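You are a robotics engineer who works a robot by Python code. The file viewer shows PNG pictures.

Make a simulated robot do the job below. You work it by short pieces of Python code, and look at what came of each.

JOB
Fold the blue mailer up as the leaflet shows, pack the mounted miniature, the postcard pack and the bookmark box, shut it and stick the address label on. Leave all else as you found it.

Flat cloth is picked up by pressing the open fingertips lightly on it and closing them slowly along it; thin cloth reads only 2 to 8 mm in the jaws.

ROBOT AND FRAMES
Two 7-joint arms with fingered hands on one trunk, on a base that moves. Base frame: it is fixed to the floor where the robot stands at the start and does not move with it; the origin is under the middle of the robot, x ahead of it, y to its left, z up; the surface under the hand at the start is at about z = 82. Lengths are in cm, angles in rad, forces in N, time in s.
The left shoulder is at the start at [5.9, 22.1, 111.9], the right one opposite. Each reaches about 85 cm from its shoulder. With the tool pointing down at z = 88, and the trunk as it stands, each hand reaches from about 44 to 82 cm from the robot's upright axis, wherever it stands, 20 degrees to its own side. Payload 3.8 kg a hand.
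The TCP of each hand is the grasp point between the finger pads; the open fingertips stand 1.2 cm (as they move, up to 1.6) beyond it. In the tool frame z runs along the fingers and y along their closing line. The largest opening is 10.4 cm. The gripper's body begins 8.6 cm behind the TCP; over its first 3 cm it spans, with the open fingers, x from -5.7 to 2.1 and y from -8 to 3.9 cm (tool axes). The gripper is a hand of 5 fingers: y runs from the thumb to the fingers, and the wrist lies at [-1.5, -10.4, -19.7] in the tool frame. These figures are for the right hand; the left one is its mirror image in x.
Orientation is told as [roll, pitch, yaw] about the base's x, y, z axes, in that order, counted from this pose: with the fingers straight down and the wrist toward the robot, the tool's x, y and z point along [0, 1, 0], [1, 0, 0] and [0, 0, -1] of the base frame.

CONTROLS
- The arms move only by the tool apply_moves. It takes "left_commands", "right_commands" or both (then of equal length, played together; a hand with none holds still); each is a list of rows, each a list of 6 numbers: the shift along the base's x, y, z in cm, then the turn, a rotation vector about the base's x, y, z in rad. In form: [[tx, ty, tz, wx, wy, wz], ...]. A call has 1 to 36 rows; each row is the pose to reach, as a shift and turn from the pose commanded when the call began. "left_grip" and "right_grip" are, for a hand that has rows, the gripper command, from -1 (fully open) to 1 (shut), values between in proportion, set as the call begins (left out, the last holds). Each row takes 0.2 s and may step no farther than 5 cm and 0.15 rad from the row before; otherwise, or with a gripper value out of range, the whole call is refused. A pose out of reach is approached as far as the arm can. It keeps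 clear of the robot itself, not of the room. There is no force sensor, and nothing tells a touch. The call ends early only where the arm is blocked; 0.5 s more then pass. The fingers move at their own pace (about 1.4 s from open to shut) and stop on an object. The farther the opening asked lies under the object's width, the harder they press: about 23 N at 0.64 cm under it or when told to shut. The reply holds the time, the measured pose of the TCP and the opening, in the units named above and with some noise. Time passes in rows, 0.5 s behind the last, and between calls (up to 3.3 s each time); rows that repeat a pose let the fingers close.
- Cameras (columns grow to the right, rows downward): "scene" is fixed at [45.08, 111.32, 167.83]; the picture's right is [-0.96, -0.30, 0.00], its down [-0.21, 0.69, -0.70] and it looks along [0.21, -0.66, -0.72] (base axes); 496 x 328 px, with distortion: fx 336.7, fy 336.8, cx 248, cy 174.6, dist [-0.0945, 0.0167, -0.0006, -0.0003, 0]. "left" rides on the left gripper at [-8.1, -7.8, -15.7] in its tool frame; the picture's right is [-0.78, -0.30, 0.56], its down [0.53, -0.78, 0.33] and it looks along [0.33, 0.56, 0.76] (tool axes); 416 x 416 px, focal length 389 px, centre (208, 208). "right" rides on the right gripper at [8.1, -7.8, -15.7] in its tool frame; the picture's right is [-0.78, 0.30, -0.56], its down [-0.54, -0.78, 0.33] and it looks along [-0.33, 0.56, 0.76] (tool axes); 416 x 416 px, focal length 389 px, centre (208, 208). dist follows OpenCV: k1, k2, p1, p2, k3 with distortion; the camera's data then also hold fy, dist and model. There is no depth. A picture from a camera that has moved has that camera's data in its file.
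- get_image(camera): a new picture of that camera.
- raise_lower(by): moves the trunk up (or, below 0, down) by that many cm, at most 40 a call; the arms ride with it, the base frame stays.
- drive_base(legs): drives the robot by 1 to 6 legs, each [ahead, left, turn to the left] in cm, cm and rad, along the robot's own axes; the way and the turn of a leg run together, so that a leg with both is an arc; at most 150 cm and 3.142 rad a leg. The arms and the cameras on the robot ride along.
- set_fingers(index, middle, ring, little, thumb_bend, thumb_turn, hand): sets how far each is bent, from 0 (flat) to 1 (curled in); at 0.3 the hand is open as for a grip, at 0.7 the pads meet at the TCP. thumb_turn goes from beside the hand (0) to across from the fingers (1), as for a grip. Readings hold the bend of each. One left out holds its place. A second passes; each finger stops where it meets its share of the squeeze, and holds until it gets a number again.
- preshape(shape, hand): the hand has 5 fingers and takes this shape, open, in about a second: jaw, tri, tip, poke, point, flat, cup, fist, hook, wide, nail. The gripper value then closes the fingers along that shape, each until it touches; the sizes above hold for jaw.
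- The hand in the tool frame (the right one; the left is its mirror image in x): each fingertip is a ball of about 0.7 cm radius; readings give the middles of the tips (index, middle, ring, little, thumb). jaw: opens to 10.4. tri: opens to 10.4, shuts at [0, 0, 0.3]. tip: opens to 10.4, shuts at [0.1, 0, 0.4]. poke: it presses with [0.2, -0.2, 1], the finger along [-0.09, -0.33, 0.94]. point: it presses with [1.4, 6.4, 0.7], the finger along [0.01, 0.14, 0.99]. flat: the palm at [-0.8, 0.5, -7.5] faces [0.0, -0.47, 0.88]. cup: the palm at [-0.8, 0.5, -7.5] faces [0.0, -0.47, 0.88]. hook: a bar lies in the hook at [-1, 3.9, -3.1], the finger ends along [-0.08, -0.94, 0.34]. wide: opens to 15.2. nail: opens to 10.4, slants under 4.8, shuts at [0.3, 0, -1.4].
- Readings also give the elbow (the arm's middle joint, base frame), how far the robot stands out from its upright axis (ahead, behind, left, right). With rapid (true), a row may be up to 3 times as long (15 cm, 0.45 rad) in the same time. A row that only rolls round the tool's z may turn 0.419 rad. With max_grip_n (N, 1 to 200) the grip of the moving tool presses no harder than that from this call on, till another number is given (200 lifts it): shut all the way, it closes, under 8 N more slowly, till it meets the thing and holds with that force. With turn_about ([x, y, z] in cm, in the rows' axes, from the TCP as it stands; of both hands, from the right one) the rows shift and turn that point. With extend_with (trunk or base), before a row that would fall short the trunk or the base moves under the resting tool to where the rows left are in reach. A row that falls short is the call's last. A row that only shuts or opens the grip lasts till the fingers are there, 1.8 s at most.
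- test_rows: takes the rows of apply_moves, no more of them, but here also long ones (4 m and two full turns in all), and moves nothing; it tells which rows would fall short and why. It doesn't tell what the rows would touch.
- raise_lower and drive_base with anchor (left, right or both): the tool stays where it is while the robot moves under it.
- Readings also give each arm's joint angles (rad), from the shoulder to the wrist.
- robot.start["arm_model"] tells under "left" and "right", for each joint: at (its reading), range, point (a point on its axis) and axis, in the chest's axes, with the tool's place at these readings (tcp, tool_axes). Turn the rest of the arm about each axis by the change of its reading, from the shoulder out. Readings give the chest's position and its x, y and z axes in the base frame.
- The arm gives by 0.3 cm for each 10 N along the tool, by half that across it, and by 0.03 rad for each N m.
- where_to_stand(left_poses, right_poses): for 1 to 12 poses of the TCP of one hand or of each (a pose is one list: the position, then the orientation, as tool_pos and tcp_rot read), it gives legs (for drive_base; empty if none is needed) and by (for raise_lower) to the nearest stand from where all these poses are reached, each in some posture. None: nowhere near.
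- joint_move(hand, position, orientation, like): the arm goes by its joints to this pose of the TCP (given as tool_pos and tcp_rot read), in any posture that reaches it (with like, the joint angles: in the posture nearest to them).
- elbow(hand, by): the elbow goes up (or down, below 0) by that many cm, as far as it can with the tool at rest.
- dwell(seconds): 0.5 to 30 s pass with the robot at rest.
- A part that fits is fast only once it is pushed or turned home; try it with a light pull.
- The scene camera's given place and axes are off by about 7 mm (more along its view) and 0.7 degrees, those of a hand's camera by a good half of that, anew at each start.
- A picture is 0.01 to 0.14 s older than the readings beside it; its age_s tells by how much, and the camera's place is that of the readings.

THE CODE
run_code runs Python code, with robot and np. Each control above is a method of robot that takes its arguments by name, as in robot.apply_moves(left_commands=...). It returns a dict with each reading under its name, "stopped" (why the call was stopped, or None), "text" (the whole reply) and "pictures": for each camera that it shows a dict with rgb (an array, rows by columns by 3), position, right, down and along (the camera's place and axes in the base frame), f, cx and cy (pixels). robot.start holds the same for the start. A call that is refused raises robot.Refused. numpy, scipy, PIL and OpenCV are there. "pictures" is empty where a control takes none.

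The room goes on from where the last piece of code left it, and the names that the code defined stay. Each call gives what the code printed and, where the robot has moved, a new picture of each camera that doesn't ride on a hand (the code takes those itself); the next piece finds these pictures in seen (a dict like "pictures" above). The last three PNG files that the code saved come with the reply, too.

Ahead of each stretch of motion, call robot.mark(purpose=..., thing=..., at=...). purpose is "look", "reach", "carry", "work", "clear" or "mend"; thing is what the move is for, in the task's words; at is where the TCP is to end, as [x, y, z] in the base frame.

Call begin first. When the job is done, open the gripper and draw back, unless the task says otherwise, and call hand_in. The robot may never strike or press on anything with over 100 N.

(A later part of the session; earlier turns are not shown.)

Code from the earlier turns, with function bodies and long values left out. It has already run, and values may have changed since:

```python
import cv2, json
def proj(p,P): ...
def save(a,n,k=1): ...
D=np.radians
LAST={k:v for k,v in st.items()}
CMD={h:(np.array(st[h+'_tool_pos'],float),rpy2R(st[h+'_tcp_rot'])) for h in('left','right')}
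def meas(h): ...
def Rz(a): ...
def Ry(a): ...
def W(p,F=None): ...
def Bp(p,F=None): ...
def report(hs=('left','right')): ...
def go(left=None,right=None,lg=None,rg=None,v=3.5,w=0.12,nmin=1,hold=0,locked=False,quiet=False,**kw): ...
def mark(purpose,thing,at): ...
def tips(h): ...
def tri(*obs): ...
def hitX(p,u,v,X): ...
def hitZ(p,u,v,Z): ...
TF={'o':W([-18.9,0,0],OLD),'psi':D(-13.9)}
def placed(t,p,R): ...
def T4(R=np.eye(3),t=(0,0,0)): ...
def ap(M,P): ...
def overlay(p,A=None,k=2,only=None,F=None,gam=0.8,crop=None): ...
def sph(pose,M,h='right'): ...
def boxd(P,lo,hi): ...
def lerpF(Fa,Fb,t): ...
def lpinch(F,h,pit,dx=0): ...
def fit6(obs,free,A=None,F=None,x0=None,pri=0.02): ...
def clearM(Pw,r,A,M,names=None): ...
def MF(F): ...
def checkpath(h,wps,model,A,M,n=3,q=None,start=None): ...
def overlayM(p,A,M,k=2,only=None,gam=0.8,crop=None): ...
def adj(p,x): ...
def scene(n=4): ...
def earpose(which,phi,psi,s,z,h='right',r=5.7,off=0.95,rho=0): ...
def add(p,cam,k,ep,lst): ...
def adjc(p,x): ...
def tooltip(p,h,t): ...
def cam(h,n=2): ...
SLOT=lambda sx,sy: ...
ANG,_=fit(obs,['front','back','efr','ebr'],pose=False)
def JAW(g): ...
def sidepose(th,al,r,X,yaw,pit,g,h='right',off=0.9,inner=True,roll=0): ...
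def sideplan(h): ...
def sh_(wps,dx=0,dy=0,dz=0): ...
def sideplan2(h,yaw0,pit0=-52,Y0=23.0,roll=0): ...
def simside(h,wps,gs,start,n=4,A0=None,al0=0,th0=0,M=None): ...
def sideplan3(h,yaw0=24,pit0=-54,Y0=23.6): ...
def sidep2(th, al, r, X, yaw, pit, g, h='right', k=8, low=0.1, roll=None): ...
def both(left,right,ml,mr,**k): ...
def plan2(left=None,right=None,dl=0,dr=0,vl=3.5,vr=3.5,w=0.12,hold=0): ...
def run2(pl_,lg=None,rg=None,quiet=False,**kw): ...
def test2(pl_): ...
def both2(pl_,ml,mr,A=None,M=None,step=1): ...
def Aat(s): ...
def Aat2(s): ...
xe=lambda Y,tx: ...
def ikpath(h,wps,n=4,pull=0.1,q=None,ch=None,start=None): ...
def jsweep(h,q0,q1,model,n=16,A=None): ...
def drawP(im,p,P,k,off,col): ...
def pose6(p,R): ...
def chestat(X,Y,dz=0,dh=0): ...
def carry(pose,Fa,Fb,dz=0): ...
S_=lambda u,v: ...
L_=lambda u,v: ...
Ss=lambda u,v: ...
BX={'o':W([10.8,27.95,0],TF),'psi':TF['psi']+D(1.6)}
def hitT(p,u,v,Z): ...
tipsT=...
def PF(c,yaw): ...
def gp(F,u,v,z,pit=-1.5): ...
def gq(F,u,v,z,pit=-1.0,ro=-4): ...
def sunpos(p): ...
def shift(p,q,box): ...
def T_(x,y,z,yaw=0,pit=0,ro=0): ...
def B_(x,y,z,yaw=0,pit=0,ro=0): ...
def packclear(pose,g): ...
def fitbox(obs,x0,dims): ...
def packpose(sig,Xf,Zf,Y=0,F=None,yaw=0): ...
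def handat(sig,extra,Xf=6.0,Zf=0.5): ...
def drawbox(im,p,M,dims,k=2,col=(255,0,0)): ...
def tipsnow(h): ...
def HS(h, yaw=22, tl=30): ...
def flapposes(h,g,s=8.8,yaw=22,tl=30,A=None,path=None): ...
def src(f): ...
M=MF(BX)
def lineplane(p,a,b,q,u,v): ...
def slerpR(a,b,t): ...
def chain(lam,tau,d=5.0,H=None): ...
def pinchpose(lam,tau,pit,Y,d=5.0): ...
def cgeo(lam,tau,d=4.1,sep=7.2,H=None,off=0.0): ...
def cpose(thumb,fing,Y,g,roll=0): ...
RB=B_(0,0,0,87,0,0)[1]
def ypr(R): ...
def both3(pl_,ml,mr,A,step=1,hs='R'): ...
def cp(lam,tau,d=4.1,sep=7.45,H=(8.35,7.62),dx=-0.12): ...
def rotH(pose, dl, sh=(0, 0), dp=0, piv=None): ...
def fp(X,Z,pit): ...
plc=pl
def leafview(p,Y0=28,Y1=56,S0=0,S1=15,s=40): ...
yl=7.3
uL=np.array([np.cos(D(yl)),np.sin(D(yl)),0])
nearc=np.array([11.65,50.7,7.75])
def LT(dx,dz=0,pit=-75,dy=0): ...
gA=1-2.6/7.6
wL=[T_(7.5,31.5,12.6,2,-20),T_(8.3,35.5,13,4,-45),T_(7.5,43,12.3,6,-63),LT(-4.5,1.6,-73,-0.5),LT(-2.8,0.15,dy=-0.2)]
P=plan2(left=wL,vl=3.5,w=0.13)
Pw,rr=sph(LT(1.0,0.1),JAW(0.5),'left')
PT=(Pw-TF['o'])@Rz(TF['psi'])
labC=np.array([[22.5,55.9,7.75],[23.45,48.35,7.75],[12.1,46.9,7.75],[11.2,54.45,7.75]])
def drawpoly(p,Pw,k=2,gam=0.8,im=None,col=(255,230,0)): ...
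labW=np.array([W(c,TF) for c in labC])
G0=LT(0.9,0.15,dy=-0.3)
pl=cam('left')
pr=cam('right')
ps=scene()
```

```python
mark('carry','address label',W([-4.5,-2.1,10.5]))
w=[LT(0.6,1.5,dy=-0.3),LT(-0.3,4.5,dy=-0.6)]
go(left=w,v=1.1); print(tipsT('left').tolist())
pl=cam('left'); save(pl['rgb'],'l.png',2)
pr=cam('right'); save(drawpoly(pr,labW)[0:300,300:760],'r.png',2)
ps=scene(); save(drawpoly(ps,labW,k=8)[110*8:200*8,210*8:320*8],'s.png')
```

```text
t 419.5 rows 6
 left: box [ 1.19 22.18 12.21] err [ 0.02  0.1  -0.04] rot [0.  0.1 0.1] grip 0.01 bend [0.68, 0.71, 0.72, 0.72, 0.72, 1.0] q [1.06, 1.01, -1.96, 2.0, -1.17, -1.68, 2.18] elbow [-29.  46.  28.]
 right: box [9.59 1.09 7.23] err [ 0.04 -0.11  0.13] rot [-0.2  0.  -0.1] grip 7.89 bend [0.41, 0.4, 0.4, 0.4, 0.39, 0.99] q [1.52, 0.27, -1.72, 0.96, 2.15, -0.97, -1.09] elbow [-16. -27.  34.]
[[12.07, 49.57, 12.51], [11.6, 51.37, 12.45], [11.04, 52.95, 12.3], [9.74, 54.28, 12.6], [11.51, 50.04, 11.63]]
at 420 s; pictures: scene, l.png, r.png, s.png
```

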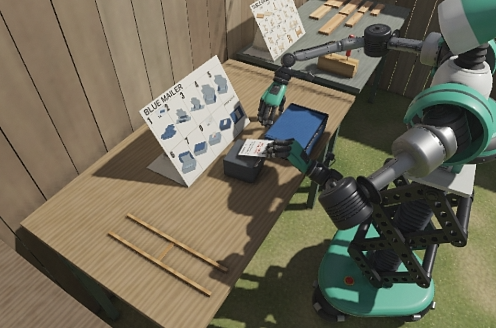

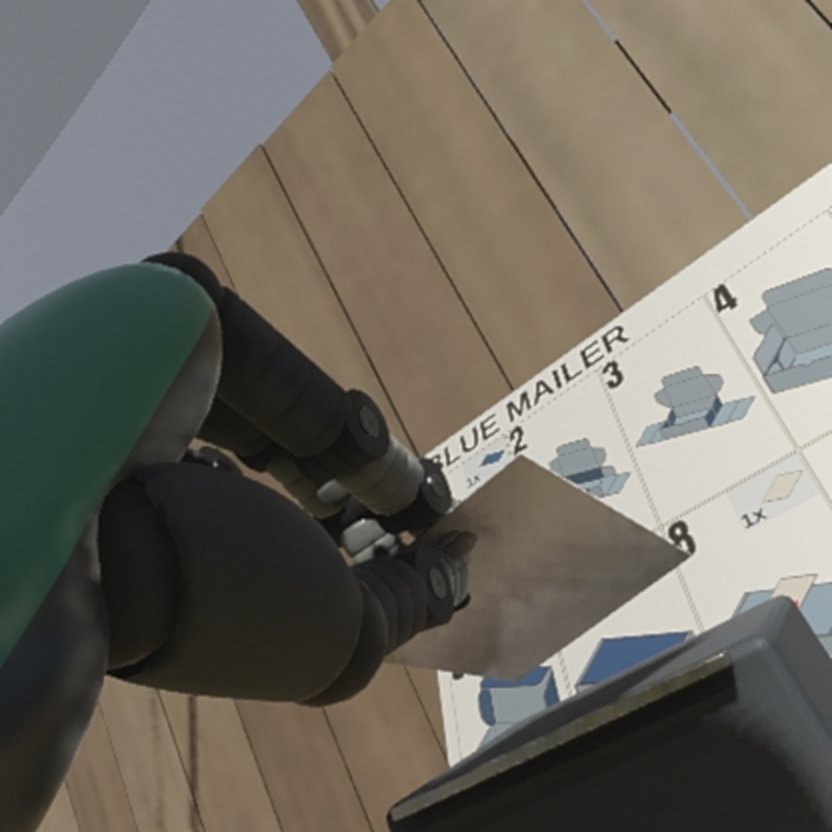

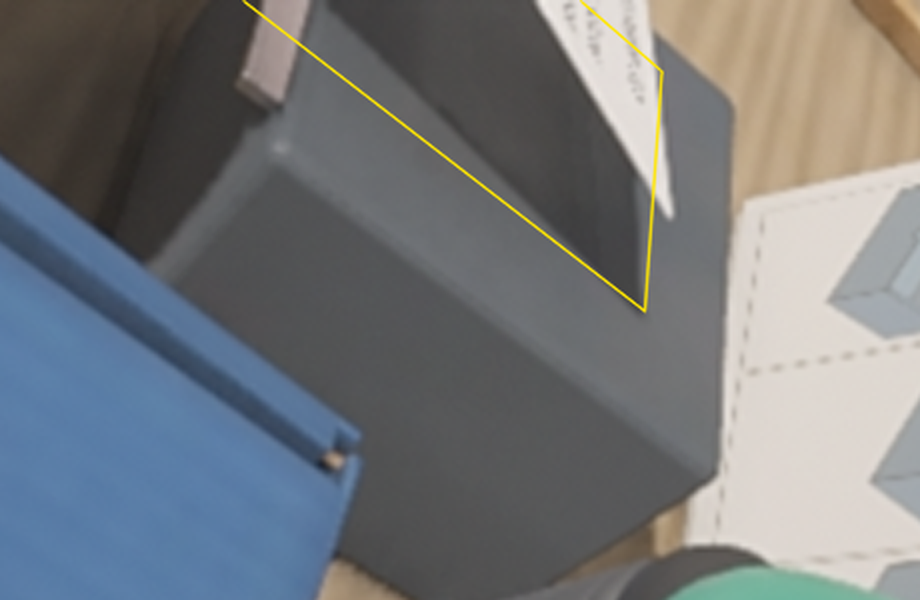

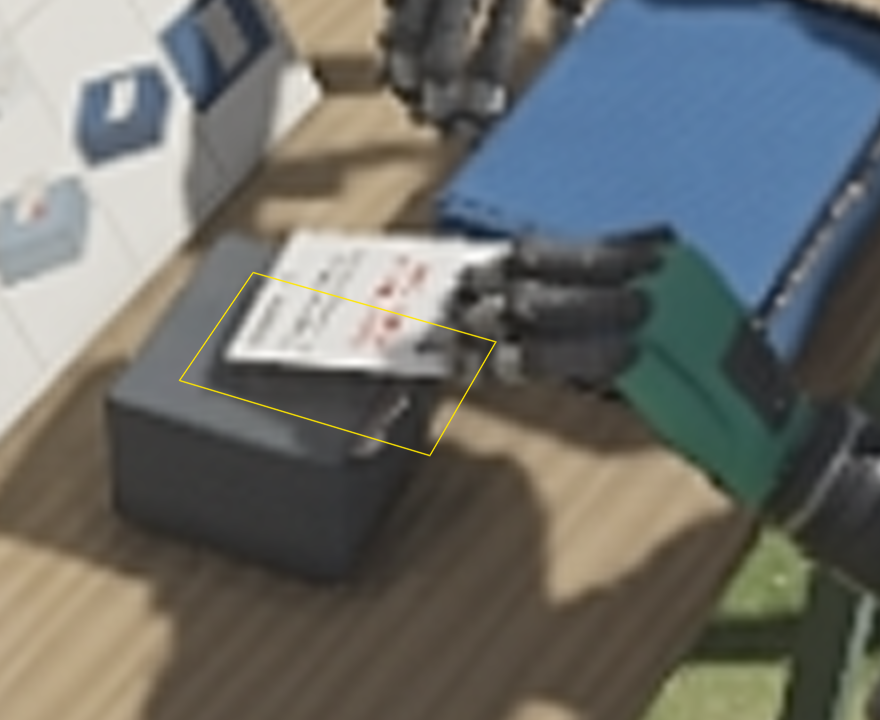

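```python
dimL=np.array([11.45,7.6,0.02])
obs=[(pl,521/2,456/2,(-1,-1,0)),(pl,690/2,553/2,(1,-1,0)),(pl,520/2,680/2,(1,1,0)),(pr,318,54.5,(1,-1,0)),(ps,210+298/8,110+230/8,(1,-1,0)),(ps,210+224/8,110+360/8,(1,1,0))]
ML=fitbox(obs,[16,51,10.5,0,0.3,0.12],dimL)
cor=np.array([(1,1,0),(1,-1,0),(-1,-1,0),(-1,1,0)])*dimL/2
print(np.array([Bp(p,TF) for p in ap(ML,cor)]).round(2))
pm,Rm=meas('left');MH=np.linalg.inv(T4(Rm,pm))@ML;print(MH.round(3))
im=drawpoly(pl,ap(ML,cor));save(im,'l.png')
ps=scene(10)
save(overlay(ps,dict(ANG,lid=93),k=10,crop=(258,98,335,172),only=['base','sl','sr','front','back','lid']),'s.png')
print('rear left corner by right cam',hitZ(pr,480/2,221/2,7.8).round(2),'hinge',[hitZ(pr,u/2,v/2,7.7).round(2) for u,v in ((472,262),(380,570),(295,820))],'side outer',[hitZ(pr,u/2,v/2,7.9).round(2) for u,v in ((200,5),(465,207))])
print('right side by left cam (earlier)',[hitZ(plc,u/2,v/2,7.9).round(2) for u,v in ((762,2),(830,70))],'left front',hitZ(plc,165/2,745/2,7.9).round(2))
```

```text
[16.01 50.74 10.93] [-9.3 15.2  6.4] [ 0.  -0.   1.1  0.1 -0.1  0.1  0.3 -1.  -0.9  0.6 -0.5  0.1]
[[21.   54.97  8.83]
 [21.99 47.52  9.93]
 [11.01 46.51 13.02]
 [10.02 53.96 11.92]]
[[-0.036  0.989  0.14  -0.019]
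 [-0.011 -0.141  0.99  -0.026]
 [ 0.999  0.034  0.016  4.847]
 [ 0.     0.     0.     1.   ]]
rear left corner by right cam [ 8.29 11.97  7.8 ] hinge [array([ 8.5 , 10.41,  7.7 ]), array([8.61, 0.4 , 7.7 ]), array([ 8.46, -4.95,  7.7 ])] side outer [array([-1.34, 11.94,  7.9 ]), array([ 7.63, 11.94,  7.9 ])]
right side by left cam (earlier) [array([  3.61, -11.85,   7.9 ]), array([  0.87, -11.85,   7.9 ])] left front [-4.93 12.27  7.9 ]
at 420 s; pictures: l.png, s.png
```

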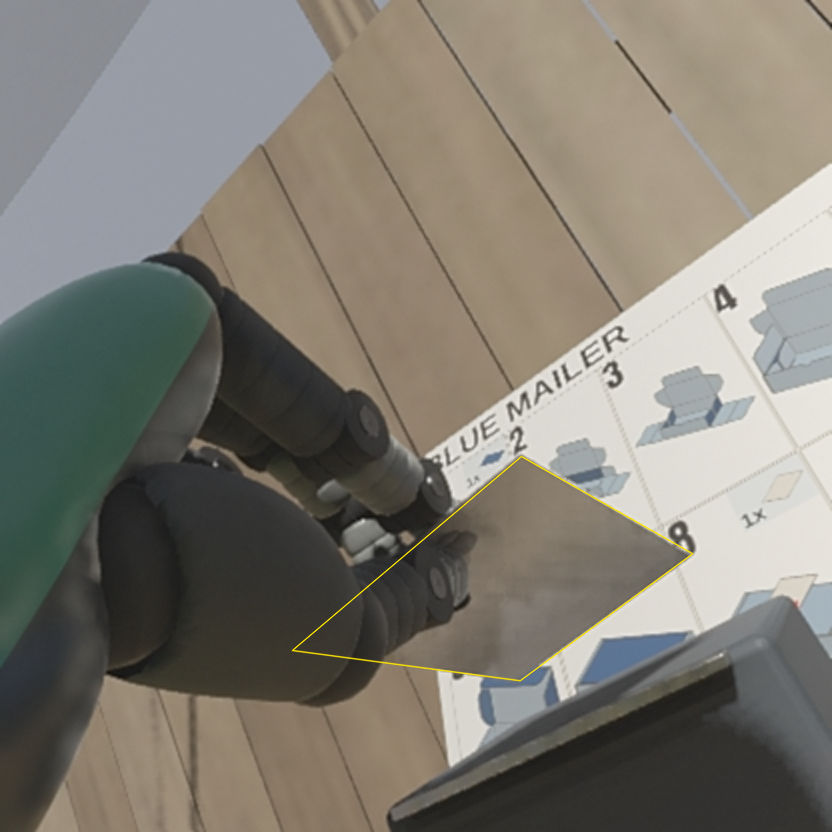

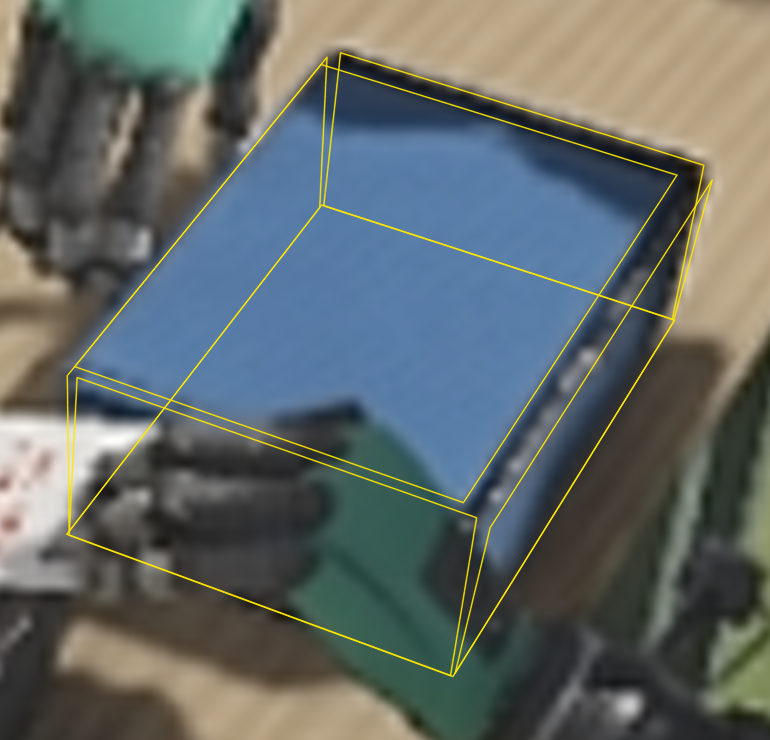

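```python
LX,LY=0.45,-2.1
def labpose(al,dz=0,dx=0,dy=0):
    Rl=Rz(BX['psi'])@Ry(D(al));far=W([LX+5.725+dx,LY+dy,7.65+dz]);Ml=T4(Rl,far-Rl@np.array([5.725,0,0]));H=Ml@np.linalg.inv(MH)
    return (H[:3,3],H[:3,:3])
for al in (15,18,20):
    p=labpose(al);Pw,rr=sph(p,JAW(1),'left');print(al,Bp(p[0]).round(2),ypr(p[1]),clearM(Pw,rr,ANG,M))
    Pw,rr=sph(p,JAW(0.7),'left');print('   open',clearM(Pw,rr,ANG,M))
wL=[labpose(17,2.8,1.5,19),labpose(19,2.6,0,10),labpose(20,1.6,0,1.5),labpose(20,1.0)]
RP_=Rz(BX['psi'])@Ry(D(-12))@Rz(-BX['psi'])@B_(0,0,0,84,0,0)[1]
gP=1-3.6/5.2
J=JAW(gP)
def pin(X,Y,Z,R=RP_): return placed((J[0,:3]+J[16,:3])/2,W([X,Y,Z]),R)
pp=pin(5.4,LY,8.4);Pw,rr=sph(pp,J);print([Bp(x).round(2).tolist() for x in Pw[[0,4,8,16]]])
wR=[(W([10.2,1.0,10]),RB),pin(8.5,-0.8,12.8,slerpR(RB,RP_,0.6)),pin(5.4,LY,12.3)]
ikpath('left',wL);ikpath('right',wR+[pp])
P=plan2(left=wL,right=wR,vl=2.6,vr=1.8);test2(P);both3(P,JAW(1),J,ANG,hs='LR')
for i in range(P[1]):
    Ml=T4(P[0]['left'][1][i],P[0]['left'][0][i])@MH;g=np.array([[x,y,0] for x in np.linspace(-5.7,5.7,8) for y in np.linspace(-3.8,3.8,6)]);G=ap(Ml,g)
    B2,rb=sph((P[0]['right'][0][i],P[0]['right'][1][i]),J);print(i,(np.linalg.norm(G[:,None]-B2[None],axis=2)-rb).min().round(1),(G[:,2].min()-82.15).round(1),end=' | ')
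```

```text
15 [-4.05 -2.25 10.34] [-30. -74.  31.] {'front': (0.8, 17), 'lid': (-0.0, 17), 'tuck': (0.1, 17)}
   open {'front': (0.5, 17), 'lid': (-0.3, 17), 'tuck': (-0.3, 17)}
18 [-3.89 -2.25 10.87] [-25. -71.  26.] {'front': (1.2, 17), 'lid': (0.6, 17), 'tuck': (0.7, 17)}
   open {'front': (0.9, 17), 'lid': (0.3, 17), 'tuck': (0.4, 17)}
20 [-3.77 -2.25 11.22] [-23. -69.  24.] {'front': (1.6, 17), 'lid': (1.1, 17), 'tuck': (1.1, 17)}
   open {'front': (1.2, 17), 'lid': (0.8, 17), 'tuck': (0.8, 17)}
[[5.36, 0.46, 8.38], [7.06, 0.28, 8.62], [8.61, 0.15, 9.38], [5.44, -4.66, 8.42]]
0 0.0 0.44 [ 0.82  1.04 -1.68  1.99 -1.26 -1.57  2.14] [-22.  74.  25.]
1 0.0 0.38 [ 0.41  1.03 -1.29  2.13 -1.46 -1.32  1.89] [-27.  74.  22.]
2 0.0 0.41 [ 0.24  0.71 -1.15  2.11 -1.52 -1.21  1.63] [-28.  67.  15.]
3 0.0 0.58 [ 0.22  0.4  -1.14  1.93 -1.6  -1.15  1.5 ] [-28.  59.  11.]
4 0.0 0.63 [ 0.21  0.34 -1.14  1.88 -1.63 -1.14  1.51] [-29.  57.  10.]
0 0.0 0.68 [ 1.42  0.28 -1.52  0.96  1.95 -1.04 -1.05] [-5.  1. 32.]
1 0.0 0.65 [ 1.32  0.25 -1.22  0.95  1.69 -1.21 -1.  ] [-6.  1. 30.]
2 0.0 0.83 [ 1.27  0.43 -1.14  1.3   1.54 -1.16 -0.84] [-7. -4. 29.]
3 0.0 0.92 [ 1.18  0.58 -1.13  1.58  1.43 -1.08 -0.73] [-10.  -8.  28.]
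4 0.0 0.96 [ 1.11  0.56 -1.13  1.54  1.39 -1.04 -0.78] [-10.  -8.  26.]
11 rows: every row is in reach
left 
0 hands 15.5 L [ 0.2 21.1 12.6] {} {'stand': 2.5} R [9.9 1.2 8. ] {'back': (0.2, 0), 'lid': (0.2, 0)} {}
1 hands 15.0 L [-1.3 19.1 13.2] {} {} R [10.2  1.1  9.7] {'back': (1.4, 0), 'lid': (1.4, 0)} {}
2 hands 14.2 L [-2.4 16.8 13.5] {} {} R [10.   0.5 11.4] {} {}
3 hands 13.2 L [-3.1 14.3 13.6] {} {} R [ 9.3 -0.3 12.8] {} {}
4 hands 11.4 L [-3.5 11.7 13.6] {} {} R [ 8.  -1.2 13.1] {} {}
5 hands 9.0 L [-3.8  9.1 13.6] {} {} R [ 6.4 -1.8 12.9] {} {}
6 hands 7.3 L [-3.9  6.5 13.6] {} {} R [ 5.6 -2.1 12.7] {} {}
7 hands 6.6 L [-3.9  3.9 13.5] {} {} R [ 5.6 -2.1 12.7] {} {}
8 hands 6.4 L [-3.8  1.4 13.2] {} {} R [ 5.6 -2.1 12.7] {} {}
9 hands 6.7 L [-3.8 -1.2 12.7] {} {} R [ 5.6 -2.1 12.7] {} {}
10 hands 6.8 L [-3.8 -2.2 12.2] {} {} R [ 5.6 -2.1 12.7] {} {}
0 11.4 9.3 | 1 9.8 10.0 | 2 8.6 10.5 | 3 7.7 10.4 | 4 6.3 10.4 | 5 4.5 10.3 | 6 2.2 10.2 | 7 1.1 10.0 | 8 1.5 9.6 | 9 1.9 9.1 | 10 2.4 8.7 |
at 420 s; pictures: scene
```

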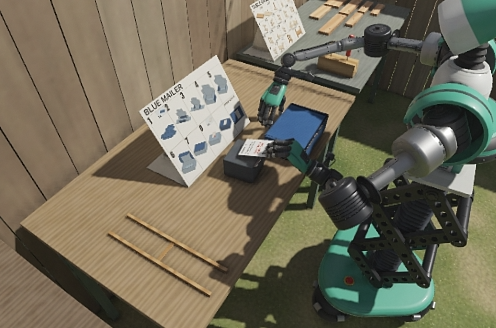

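```python
wR=[(W([10.3,1.0,10]),RB),pin(8.5,-0.8,13.2,slerpR(RB,RP_,0.6)),pin(5.4,LY,13.0)]
P=plan2(left=wL,right=wR,vl=2.6,vr=1.8)
mark('carry','address label',labpose(20)[0])
run2(P,rg=gP)
print(tips('left').round(2).tolist());print(tips('right').round(2).tolist())
pm,Rm=meas('left');ML=T4(Rm,pm)@MH;print(np.array([Bp(p) for p in ap(ML,cor)]).round(2))
tgtW=np.array([W([LX+x,LY+y,7.5+0.03*x]) for x,y,_ in cor])
pl=cam('left'); save(drawpoly(pl,ap(ML,cor)),'l.png')
pr=cam('right'); save(drawpoly(pr,tgtW,im=drawpoly(pr,ap(ML,cor)),col=(255,0,0)),'r.png')
ps=scene(); save(drawpoly(ps,tgtW,k=8,im=drawpoly(ps,ap(ML,cor),k=8),col=(255,0,0))[85*8:175*8,245*8:355*8],'s.png')
```

```text
t 422.2 rows 11
 left: box [-3.76 -2.27 12.31] err [ 0.01 -0.02  0.09] rot [0.2 0.2 0.1] grip 0.01 bend [0.68, 0.71, 0.72, 0.72, 0.72, 1.0] q [0.91, 0.4, -1.83, 1.88, -1.12, -1.72, 1.62] elbow [-23.  31.  19.]
 right: box [ 5.57 -2.12 13.26] err [-0.08 -0.05 -0.11] rot [0.1 0.1 0.2] grip 3.48 bend [0.56, 0.56, 0.56, 0.56, 0.56, 1.0] q [1.75, 0.61, -1.86, 1.57, 1.96, -0.69, -0.8] elbow [-20. -36.  40.]
[[-3.25, -3.05, 12.39], [-3.21, -1.28, 12.69], [-3.68, 0.49, 12.81], [-4.76, 1.93, 13.4], [-3.69, -2.33, 11.71]]
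[[5.39, 0.44, 12.79], [6.91, 0.22, 13.14], [8.59, 0.08, 13.85], [9.73, 0.25, 15.36], [5.39, -4.73, 12.91]]
[[ 6.16  1.7   8.7 ]
 [ 6.17 -5.9   8.68]
 [-4.57 -5.93 12.65]
 [-4.58  1.67 12.67]]
at 422 s; pictures: scene, l.png, r.png, s.png
```

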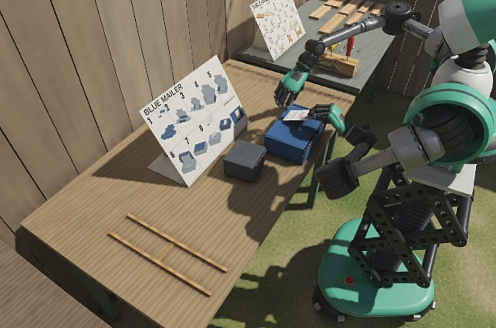

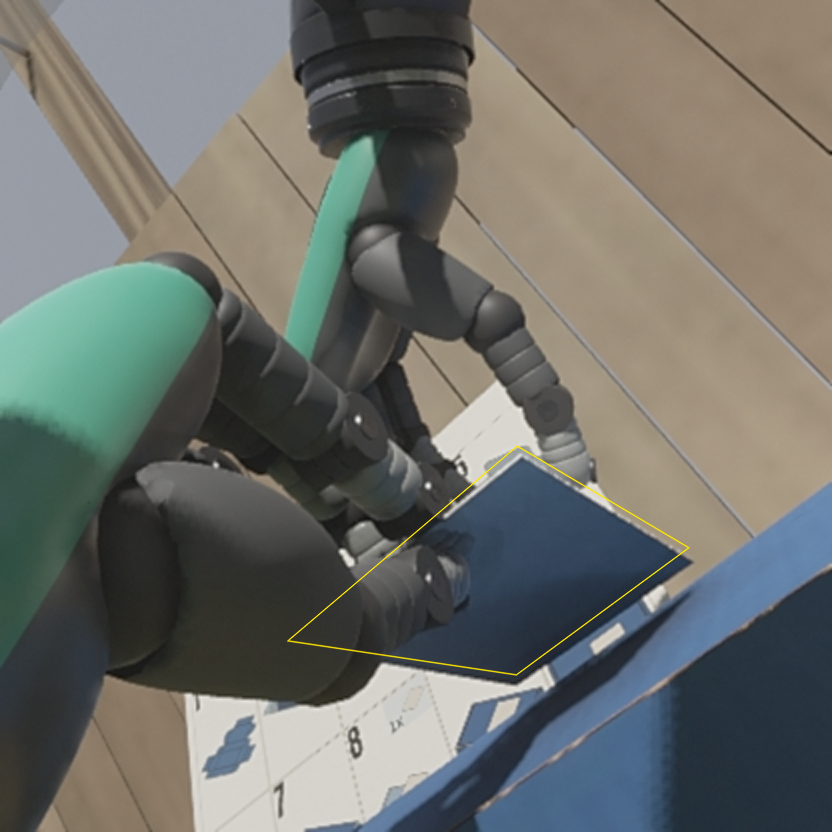

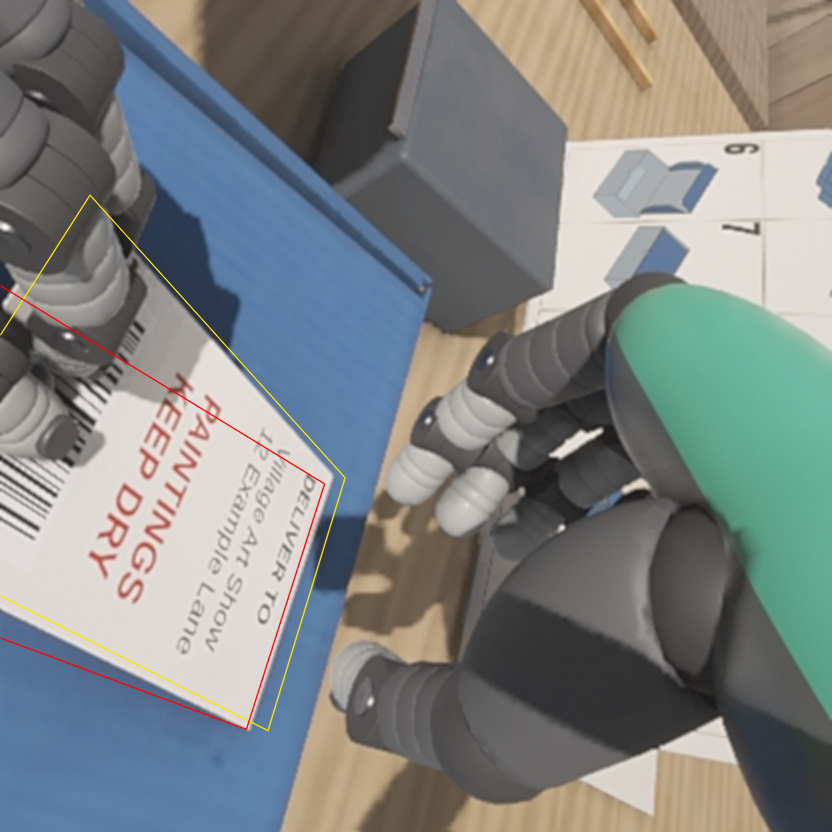

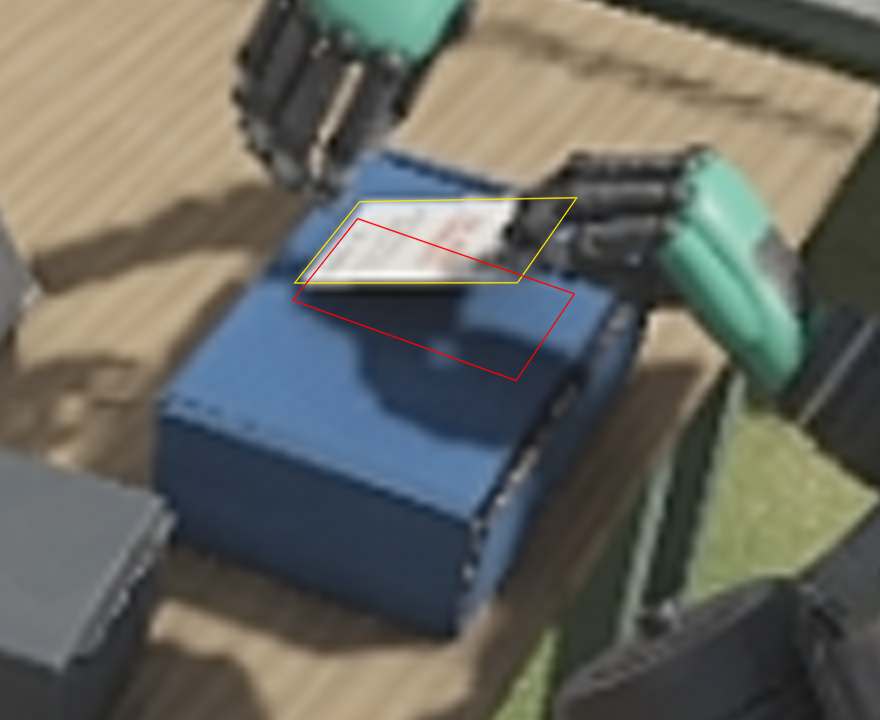

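```python
obs=[(pl,521/2,457/2,(-1,-1,0)),(pl,692/2,562/2,(1,-1,0)),(pl,518/2,685/2,(1,1,0)),(pr,333/2,477/2,(1,1,0)),(pr,250/2,731/2,(1,-1,0)),(ps,245+365/8,85+199/8,(1,-1,0)),(ps,245+303/8,85+279/8,(1,1,0))]
ML=fitbox(obs,[11.5,26,10.5,0,0.35,0.03],dimL)
print(np.array([Bp(p) for p in ap(ML,cor)]).round(2))
for a in (((pl,692/2,562/2),(pr,250/2,731/2)),((pl,518/2,685/2),(pr,333/2,477/2))):
    P_,e=tri(*a);print(Bp(P_).round(2),round(e,2))
print('hinge',[hitZ(pr,u/2,v/2,7.7).round(2) for u,v in ((424,320),(345,600),(281,825))],'side',[hitZ(pr,u/2,v/2,7.9).round(2) for u,v in ((120,12),(425,275))])
print('lid front edge z',[hitX(pl,u/2,v/2,-7.0).round(2) for u,v in ((375,822),(690,590),(828,487))],'front wall top',[hitX(pl,u/2,v/2,-7.95).round(2) for u,v in ((480,808),(670,678),(828,566))],Bp(pl['position']).round(1))
```

```text
[11.43 25.87 10.36] [ 0.6 20.9  1.4] [ 0.1 -0.   2.  -1.9  0.8 -0.6  0.  -0.5  0.3 -2.2 -0.2  1.3 -0.7  1.3]
[[ 5.95  1.7   8.38]
 [ 5.91 -5.9   8.27]
 [-4.8  -5.9  12.35]
 [-4.75  1.7  12.46]]
[ 5.93 -5.86  8.25] 0.14
[5.95 1.73 8.37] 0.05
hinge [array([ 8.26, 10.15,  7.7 ]), array([ 8.21, -1.41,  7.7 ]), array([ 8.16, -7.83,  7.7 ])] side [array([-5.99, 11.37,  7.9 ]), array([ 7.56, 11.88,  7.9 ])]
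lid front edge z [array([-7.  ,  0.46,  8.23]), array([-7.  , -7.28,  8.3 ]), array([ -7.  , -10.03,   8.34])] front wall top [array([-7.95, -2.21,  7.48]), array([-7.95, -6.31,  7.47]), array([-7.95, -9.25,  7.51])] [-21.   -9.7   9.1]
at 422 s; pictures: none, as the robot has not moved
```

```python
c=CMD['left'];Rb=Rz(BX['psi'])
wl=[(c[0]+Rb@np.array([0.2,0,-0.68]),c[1])]
wr=[pin(5.5,LY,10.2),pin(5.5,LY,9.1),pin(5.5,LY,8.6)]
P=plan2(left=wl,right=wr,vl=0.35,vr=1.0)
print([Bp(p).round(2).tolist() for p in P[0]['right'][0]])
if test2(P):
    run2(P)
print(tips('left').round(2).tolist());print(tips('right').round(2).tolist())
pl=cam('left'); save(pl['rgb'],'l.png',2)
pr=cam('right'); save(drawpoly(pr,tgtW,col=(255,0,0)),'r.png')
```

```text
[[5.67, -2.07, 12.88], [5.71, -2.07, 12.0], [5.74, -2.07, 11.12], [5.74, -2.07, 10.24], [5.74, -2.07, 9.36], [5.74, -2.07, 8.97]]
6 rows: every row is in reach
left 
t 423.8 rows 6
 left: box [-3.57 -2.19 11.61] err [0.01 0.06 0.07] rot [0.2 0.2 0. ] grip 0.01 bend [0.69, 0.71, 0.72, 0.72, 0.72, 1.0] q [0.91, 0.4, -1.84, 1.86, -1.13, -1.71, 1.64] elbow [-23.  31.  19.]
 right: box [ 6.06 -2.08  9.23] err [ 0.32 -0.    0.26] rot [0.1 0.  0.2] grip 3.49 bend [0.56, 0.56, 0.56, 0.56, 0.56, 1.0] q [1.66, 0.59, -1.86, 1.52, 1.92, -0.64, -0.84] elbow [-19. -36.  38.]
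[[-3.0, -2.8, 11.72], [-3.23, -1.18, 11.9], [-3.56, 0.55, 12.02], [-4.56, 2.01, 12.7], [-3.49, -2.04, 11.06]]
[[5.88, 0.49, 8.76], [7.4, 0.27, 9.11], [9.08, 0.12, 9.82], [10.22, 0.3, 11.34], [6.04, -4.64, 8.87]]
at 424 s; pictures: scene, l.png, r.png
```

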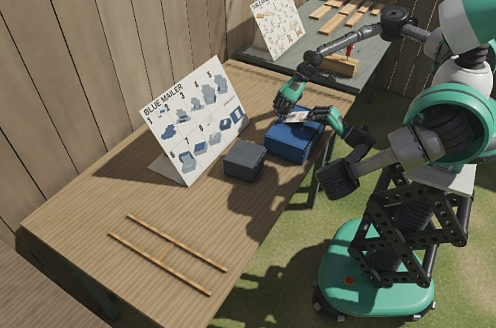

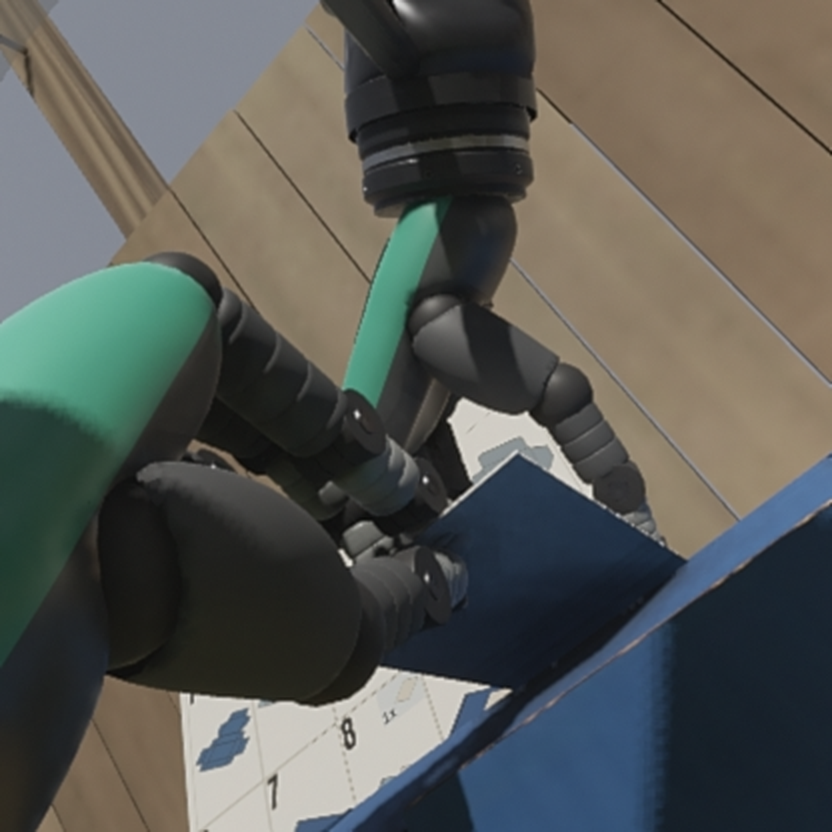

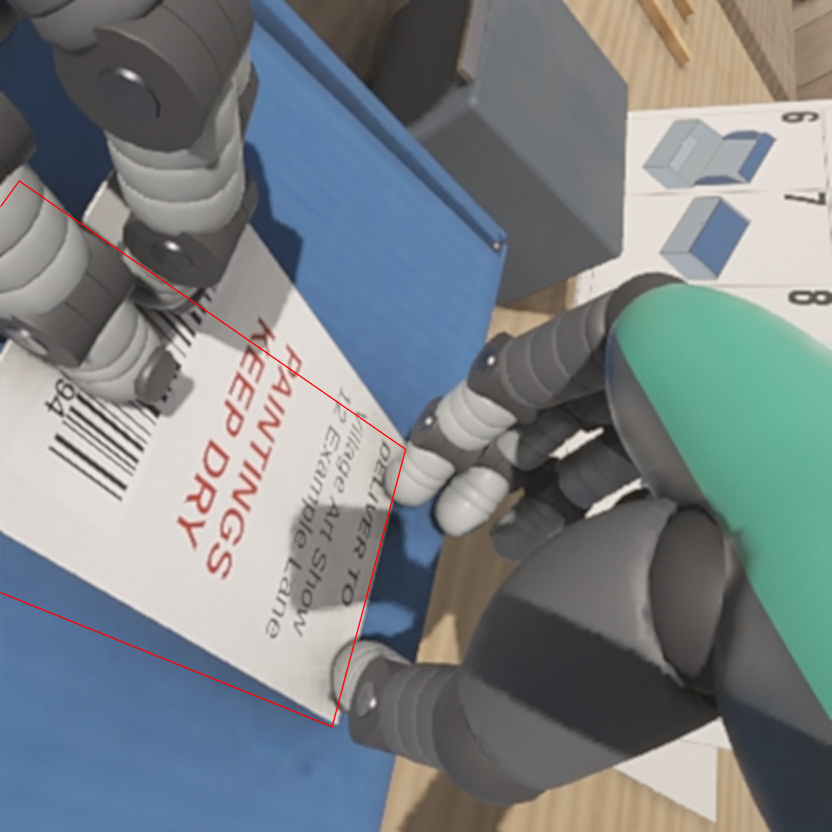

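```python
c=CMD['left']
wl=[(c[0]+Rb@np.array([-1.5,0,-0.1]),c[1]),(c[0]+Rb@np.array([-4.8,0,0.1]),c[1])]
mark('clear','address label',wl[-1][0])
go(left=[c],lg=0.8,quiet=True); report()
pl=cam('left'); save(pl['rgb'],'l0.png',2)
if LAST['left_grip_width']>0.8:
    P=plan2(left=wl,right=[pin(5.5,LY,8.3)],vl=1.0,vr=0.1)
    if test2(P): run2(P)
print(tips('left').round(2).tolist());print(tips('right').round(2).tolist())
pl=cam('left'); save(pl['rgb'],'l.png',2)
pr=cam('right'); save(drawpoly(pr,tgtW,col=(255,0,0)),'r.png')
```

```text
left: box [-3.57 -2.19 11.62] err [0.01 0.06 0.08] rot [0.2 0.2 0.1] grip 2.03 bend [0.64, 0.64, 0.64, 0.64, 0.59, 1.0] q [0.91, 0.4, -1.84, 1.86, -1.13, -1.71, 1.64] elbow [-23.  31.  19.]
 right: box [ 6.06 -2.12  9.11] err [ 0.31 -0.04  0.14] rot [ 0.2 -0.   0.2] grip 3.59 bend [0.56, 0.56, 0.56, 0.56, 0.56, 1.0] q [1.65, 0.59, -1.86, 1.52, 1.92, -0.64, -0.84] elbow [-20. -36.  38.]
6 rows: every row is in reach
left 
t 427.7 rows 6
 left: box [-8.1  -2.26 11.59] err [ 0.28 -0.01 -0.05] rot [0.2 0.2 0.1] grip 1.38 bend [0.64, 0.64, 0.64, 0.64, 0.65, 1.0] q [0.75, 0.42, -1.79, 1.93, -1.28, -1.71, 1.54] elbow [-27.  32.  16.]
 right: box [ 5.81 -2.03  8.95] err [0.07 0.05 0.28] rot [ 0.2 -0.   0.2] grip 3.77 bend [0.57, 0.56, 0.56, 0.56, 0.54, 1.0] q [1.65, 0.59, -1.86, 1.52, 1.92, -0.63, -0.84] elbow [-19. -36.  37.]
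[[-7.19, -3.03, 12.73], [-7.24, -1.34, 12.93], [-7.57, 0.26, 13.38], [-8.63, 1.65, 14.09], [-8.3, -2.06, 10.15]]
[[5.64, 0.54, 8.48], [7.15, 0.32, 8.83], [8.83, 0.17, 9.55], [9.97, 0.34, 11.07], [5.69, -4.72, 8.54]]
at 428 s; pictures: scene, l0.png, l.png, r.png
```

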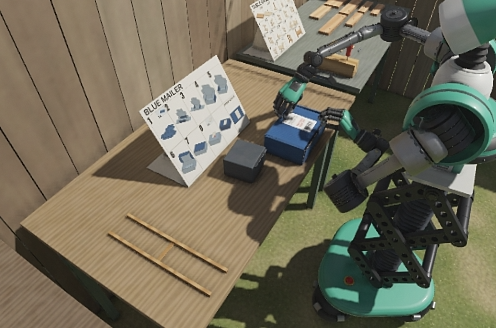

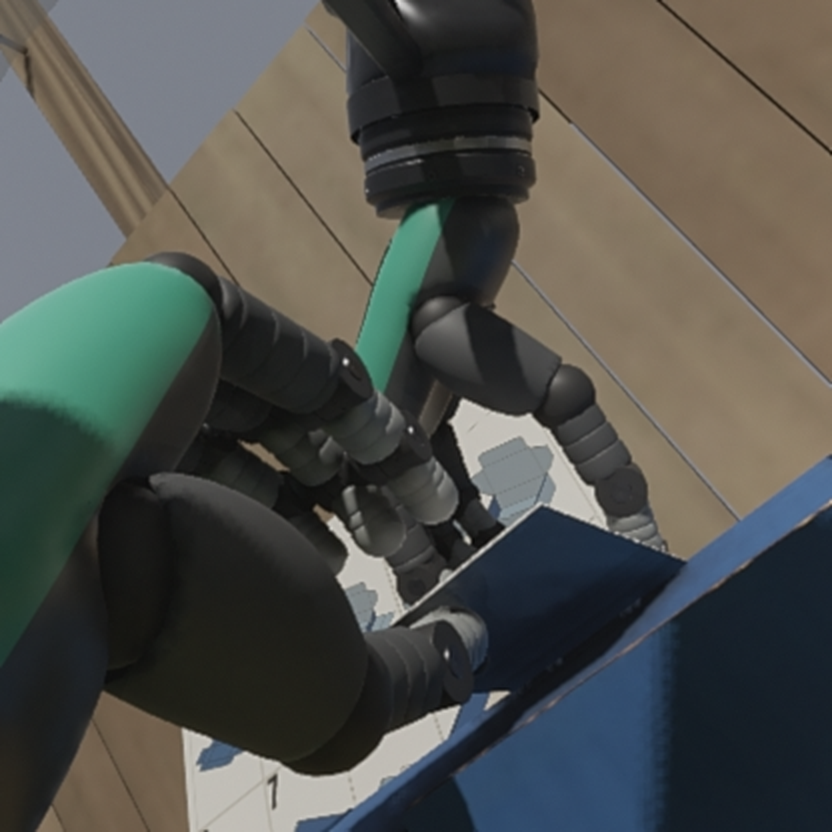

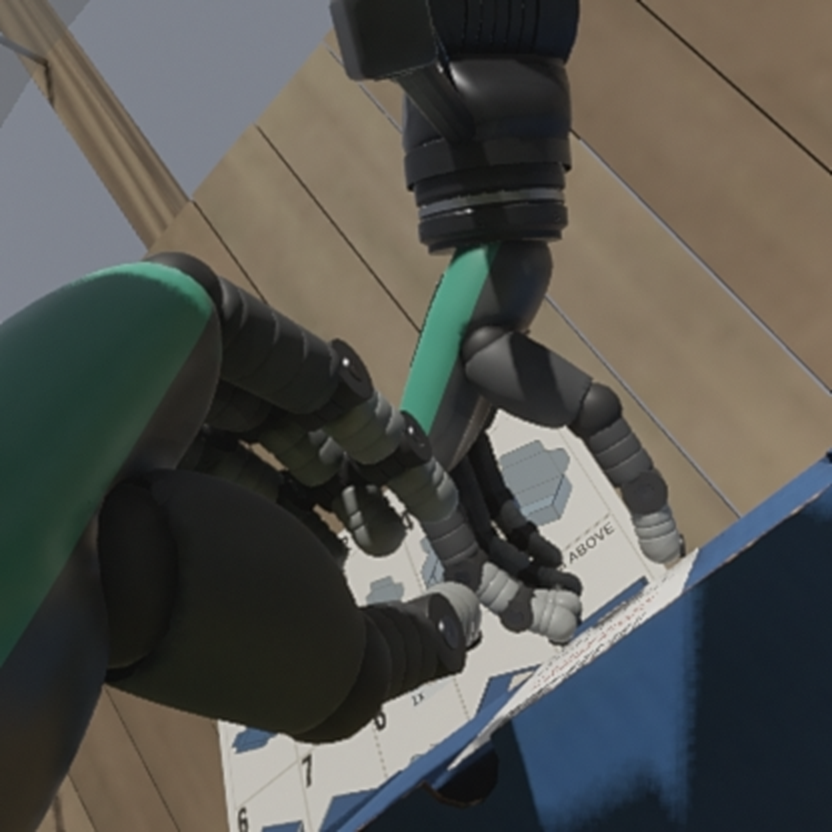

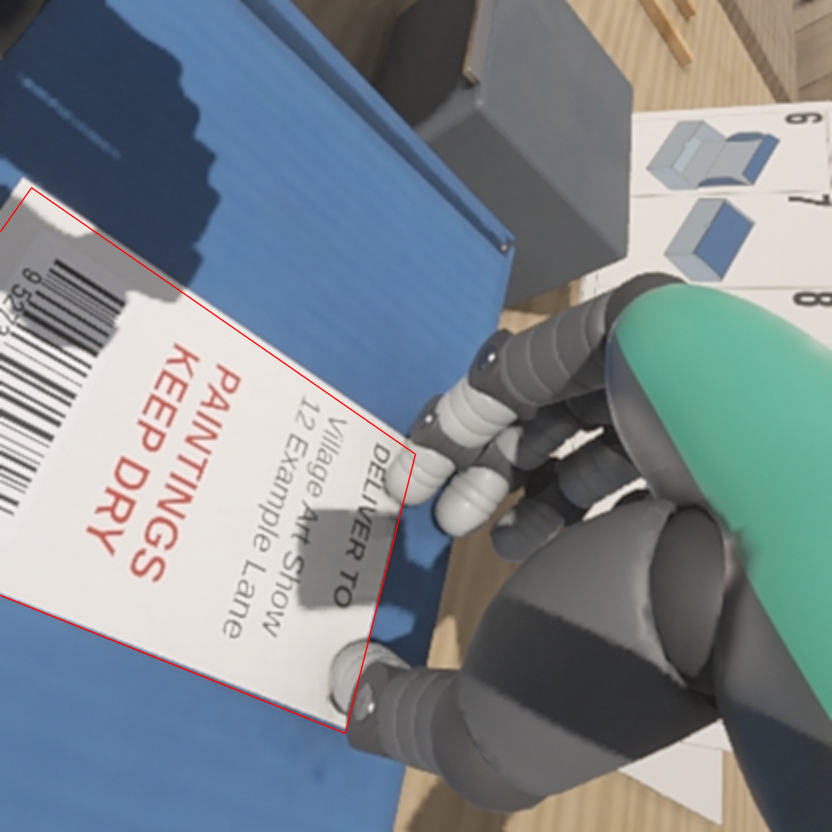

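```python
ps=scene(10)
save(drawpoly(ps,tgtW,k=12,col=(255,0,0))[98*12:150*12,275*12:335*12],'s.png')
for Z in (7.1,7.4,7.7): print(Z,hitZ(pr,24/2,179/2,Z).round(2),hitZ(pr,346/2,731/2,Z).round(2),hitZ(pr,1,594/2,Z).round(2))
# near-left corner from the label's known length
fr=hitZ(pr,346/2,731/2,7.7)
for Z in (7.0,7.2,7.4,7.6): print(Z,np.linalg.norm(hitZ(pr,24/2,179/2,Z)-fr).round(2),end=' ')
print(np.hypot(11.45,7.6))
```

```text
7.1 [-5.45  1.93  7.1 ] [ 6.67 -5.73  7.1 ] [-1.96 -5.81  7.1 ]
7.4 [-5.47  1.71  7.4 ] [ 6.42 -5.79  7.4 ] [-2.04 -5.87  7.4 ]
7.7 [-5.48  1.5   7.7 ] [ 6.17 -5.85  7.7 ] [-2.12 -5.93  7.7 ]
7.0 14.04 7.2 13.96 7.4 13.89 7.6 13.81 13.742725348343392
at 428 s; pictures: s.png
```

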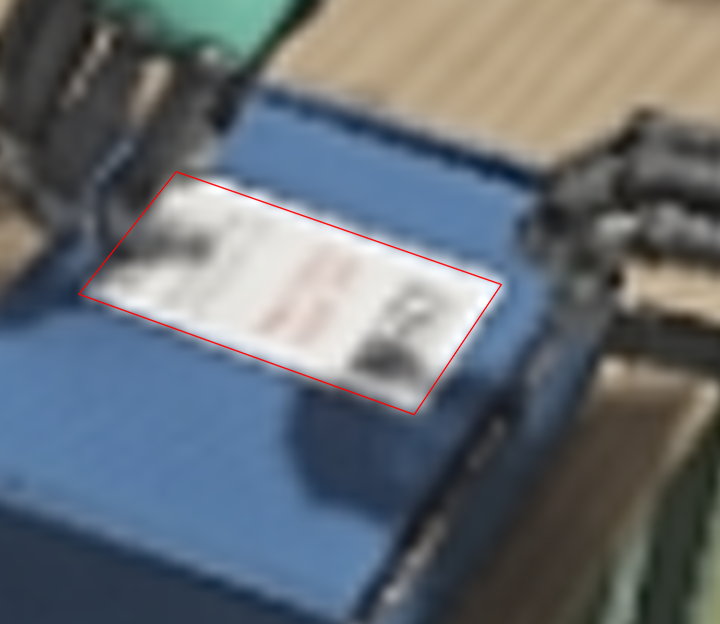

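```python
RQ=Rb@Ry(D(-6))@Rb.T@B_(0,0,0,84,0,0)[1]
def pinq(X,Y,Z,g):
    Jg=JAW(g);return placed((Jg[0,:3]+Jg[16,:3])/2,W([X,Y,Z]),RQ)
c=CMD['left']
wl=[(W([-10.5,4,12.3]),slerpR(c[1],B_(0,0,0,0,-70,0)[1],0.4)),(W([-10.5,14,12.5]),B_(0,0,0,0,-70,0)[1]),(W([-10,22,12.5]),B_(0,0,0,0,-70,0)[1])]
gM=1-0.9/5.2
wr=[pin(5.2,LY,9.6),pinq(2.5,LY,10.2,gM),pinq(-0.2,LY,9.5,gM),pinq(-0.3,LY,8.6,gM),pinq(-0.3,LY,7.85,gM)]
P=plan2(left=wl,right=wr,vl=3.5,vr=1.2,hold=1)
ok=test2(P);both3(P,JAW(0.5),JAW(gM),ANG,hs='LR')
```

```text
10 rows: every row is in reach
left 
0 hands 7.8 L [-9.1 -0.7 11.9] {} {} R [ 5.7 -2.1  9.3] {'back': (1.1, 4), 'lid': (0.4, 0)} {}
1 hands 10.5 L [-10.1   2.2  12.2] {} {} R [ 5.2 -2.1 10.1] {'lid': (1.3, 0)} {}
2 hands 11.0 L [-10.7   5.2  12.3] {} {} R [ 4.1 -2.1 10.4] {} {}
3 hands 11.8 L [-10.8   8.3  12.4] {} {} R [ 3.1 -2.1 10.5] {} {}
4 hands 12.6 L [-10.6  11.4  12.5] {} {} R [ 2.  -2.1 10.5] {} {}
5 hands 14.0 L [-10.5  14.5  12.5] {} {} R [ 0.9 -2.1 10.3] {} {}
6 hands 16.0 L [-10.3  17.5  12.5] {} {} R [ 0.1 -2.1  9.7] {'lid': (1.1, 16)} {}
7 hands 18.7 L [-10.1  20.6  12.5] {} {} R [-0.  -2.1  8.7] {'lid': (0.0, 16)} {}
8 hands 20.0 L [-10.   22.   12.5] {} {} R [-0.  -2.1  8.2] {'lid': (-0.5, 16)} {}
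9 hands 20.0 L [-10.   22.   12.5] {} {} R [-0.  -2.1  8.2] {'lid': (-0.5, 16)} {}
at 428 s; pictures: scene
```

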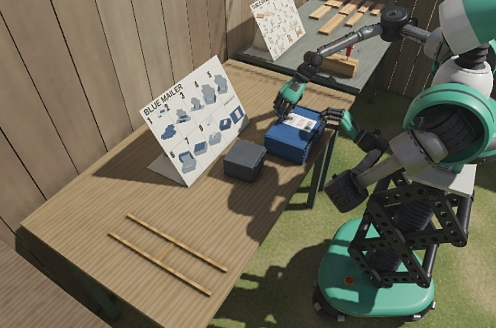

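```python
mark('work','address label',wr[-1][0])
run2(P,lg=0.0,rg=gM)
print(tips('right').round(2).tolist())
pr=cam('right'); save(drawpoly(pr,tgtW,col=(255,0,0)),'r.png')
ps=scene(); save(drawpoly(ps,tgtW,k=8,col=(255,0,0))[85*8:175*8,245*8:355*8],'s.png')
```

```text
t 430.1 rows 10
 left: box [-9.92 22.07 12.46] err [ 0.08  0.07 -0.04] rot [ 0.2  0.1 -0.2] grip 7.81 bend [0.41, 0.41, 0.41, 0.41, 0.39, 0.99] q [0.71, 1.26, -1.83, 2.29, -1.44, -1.61, 2.12] elbow [-37.  50.  29.]
 right: box [ 0.22 -1.95  8.67] err [0.24 0.13 0.49] rot [-0.  -0.3 -0.1] grip 0.93 bend [0.67, 0.66, 0.67, 0.67, 0.66, 1.0] q [1.71, 0.66, -1.93, 1.7, 1.91, -0.63, -0.7] elbow [-21. -37.  39.]
[[-0.24, -0.78, 8.25], [1.47, -0.85, 8.38], [3.12, -1.08, 9.0], [4.39, -0.95, 10.3], [0.12, -3.25, 8.34]]
at 430 s; pictures: scene, r.png, s.png
```

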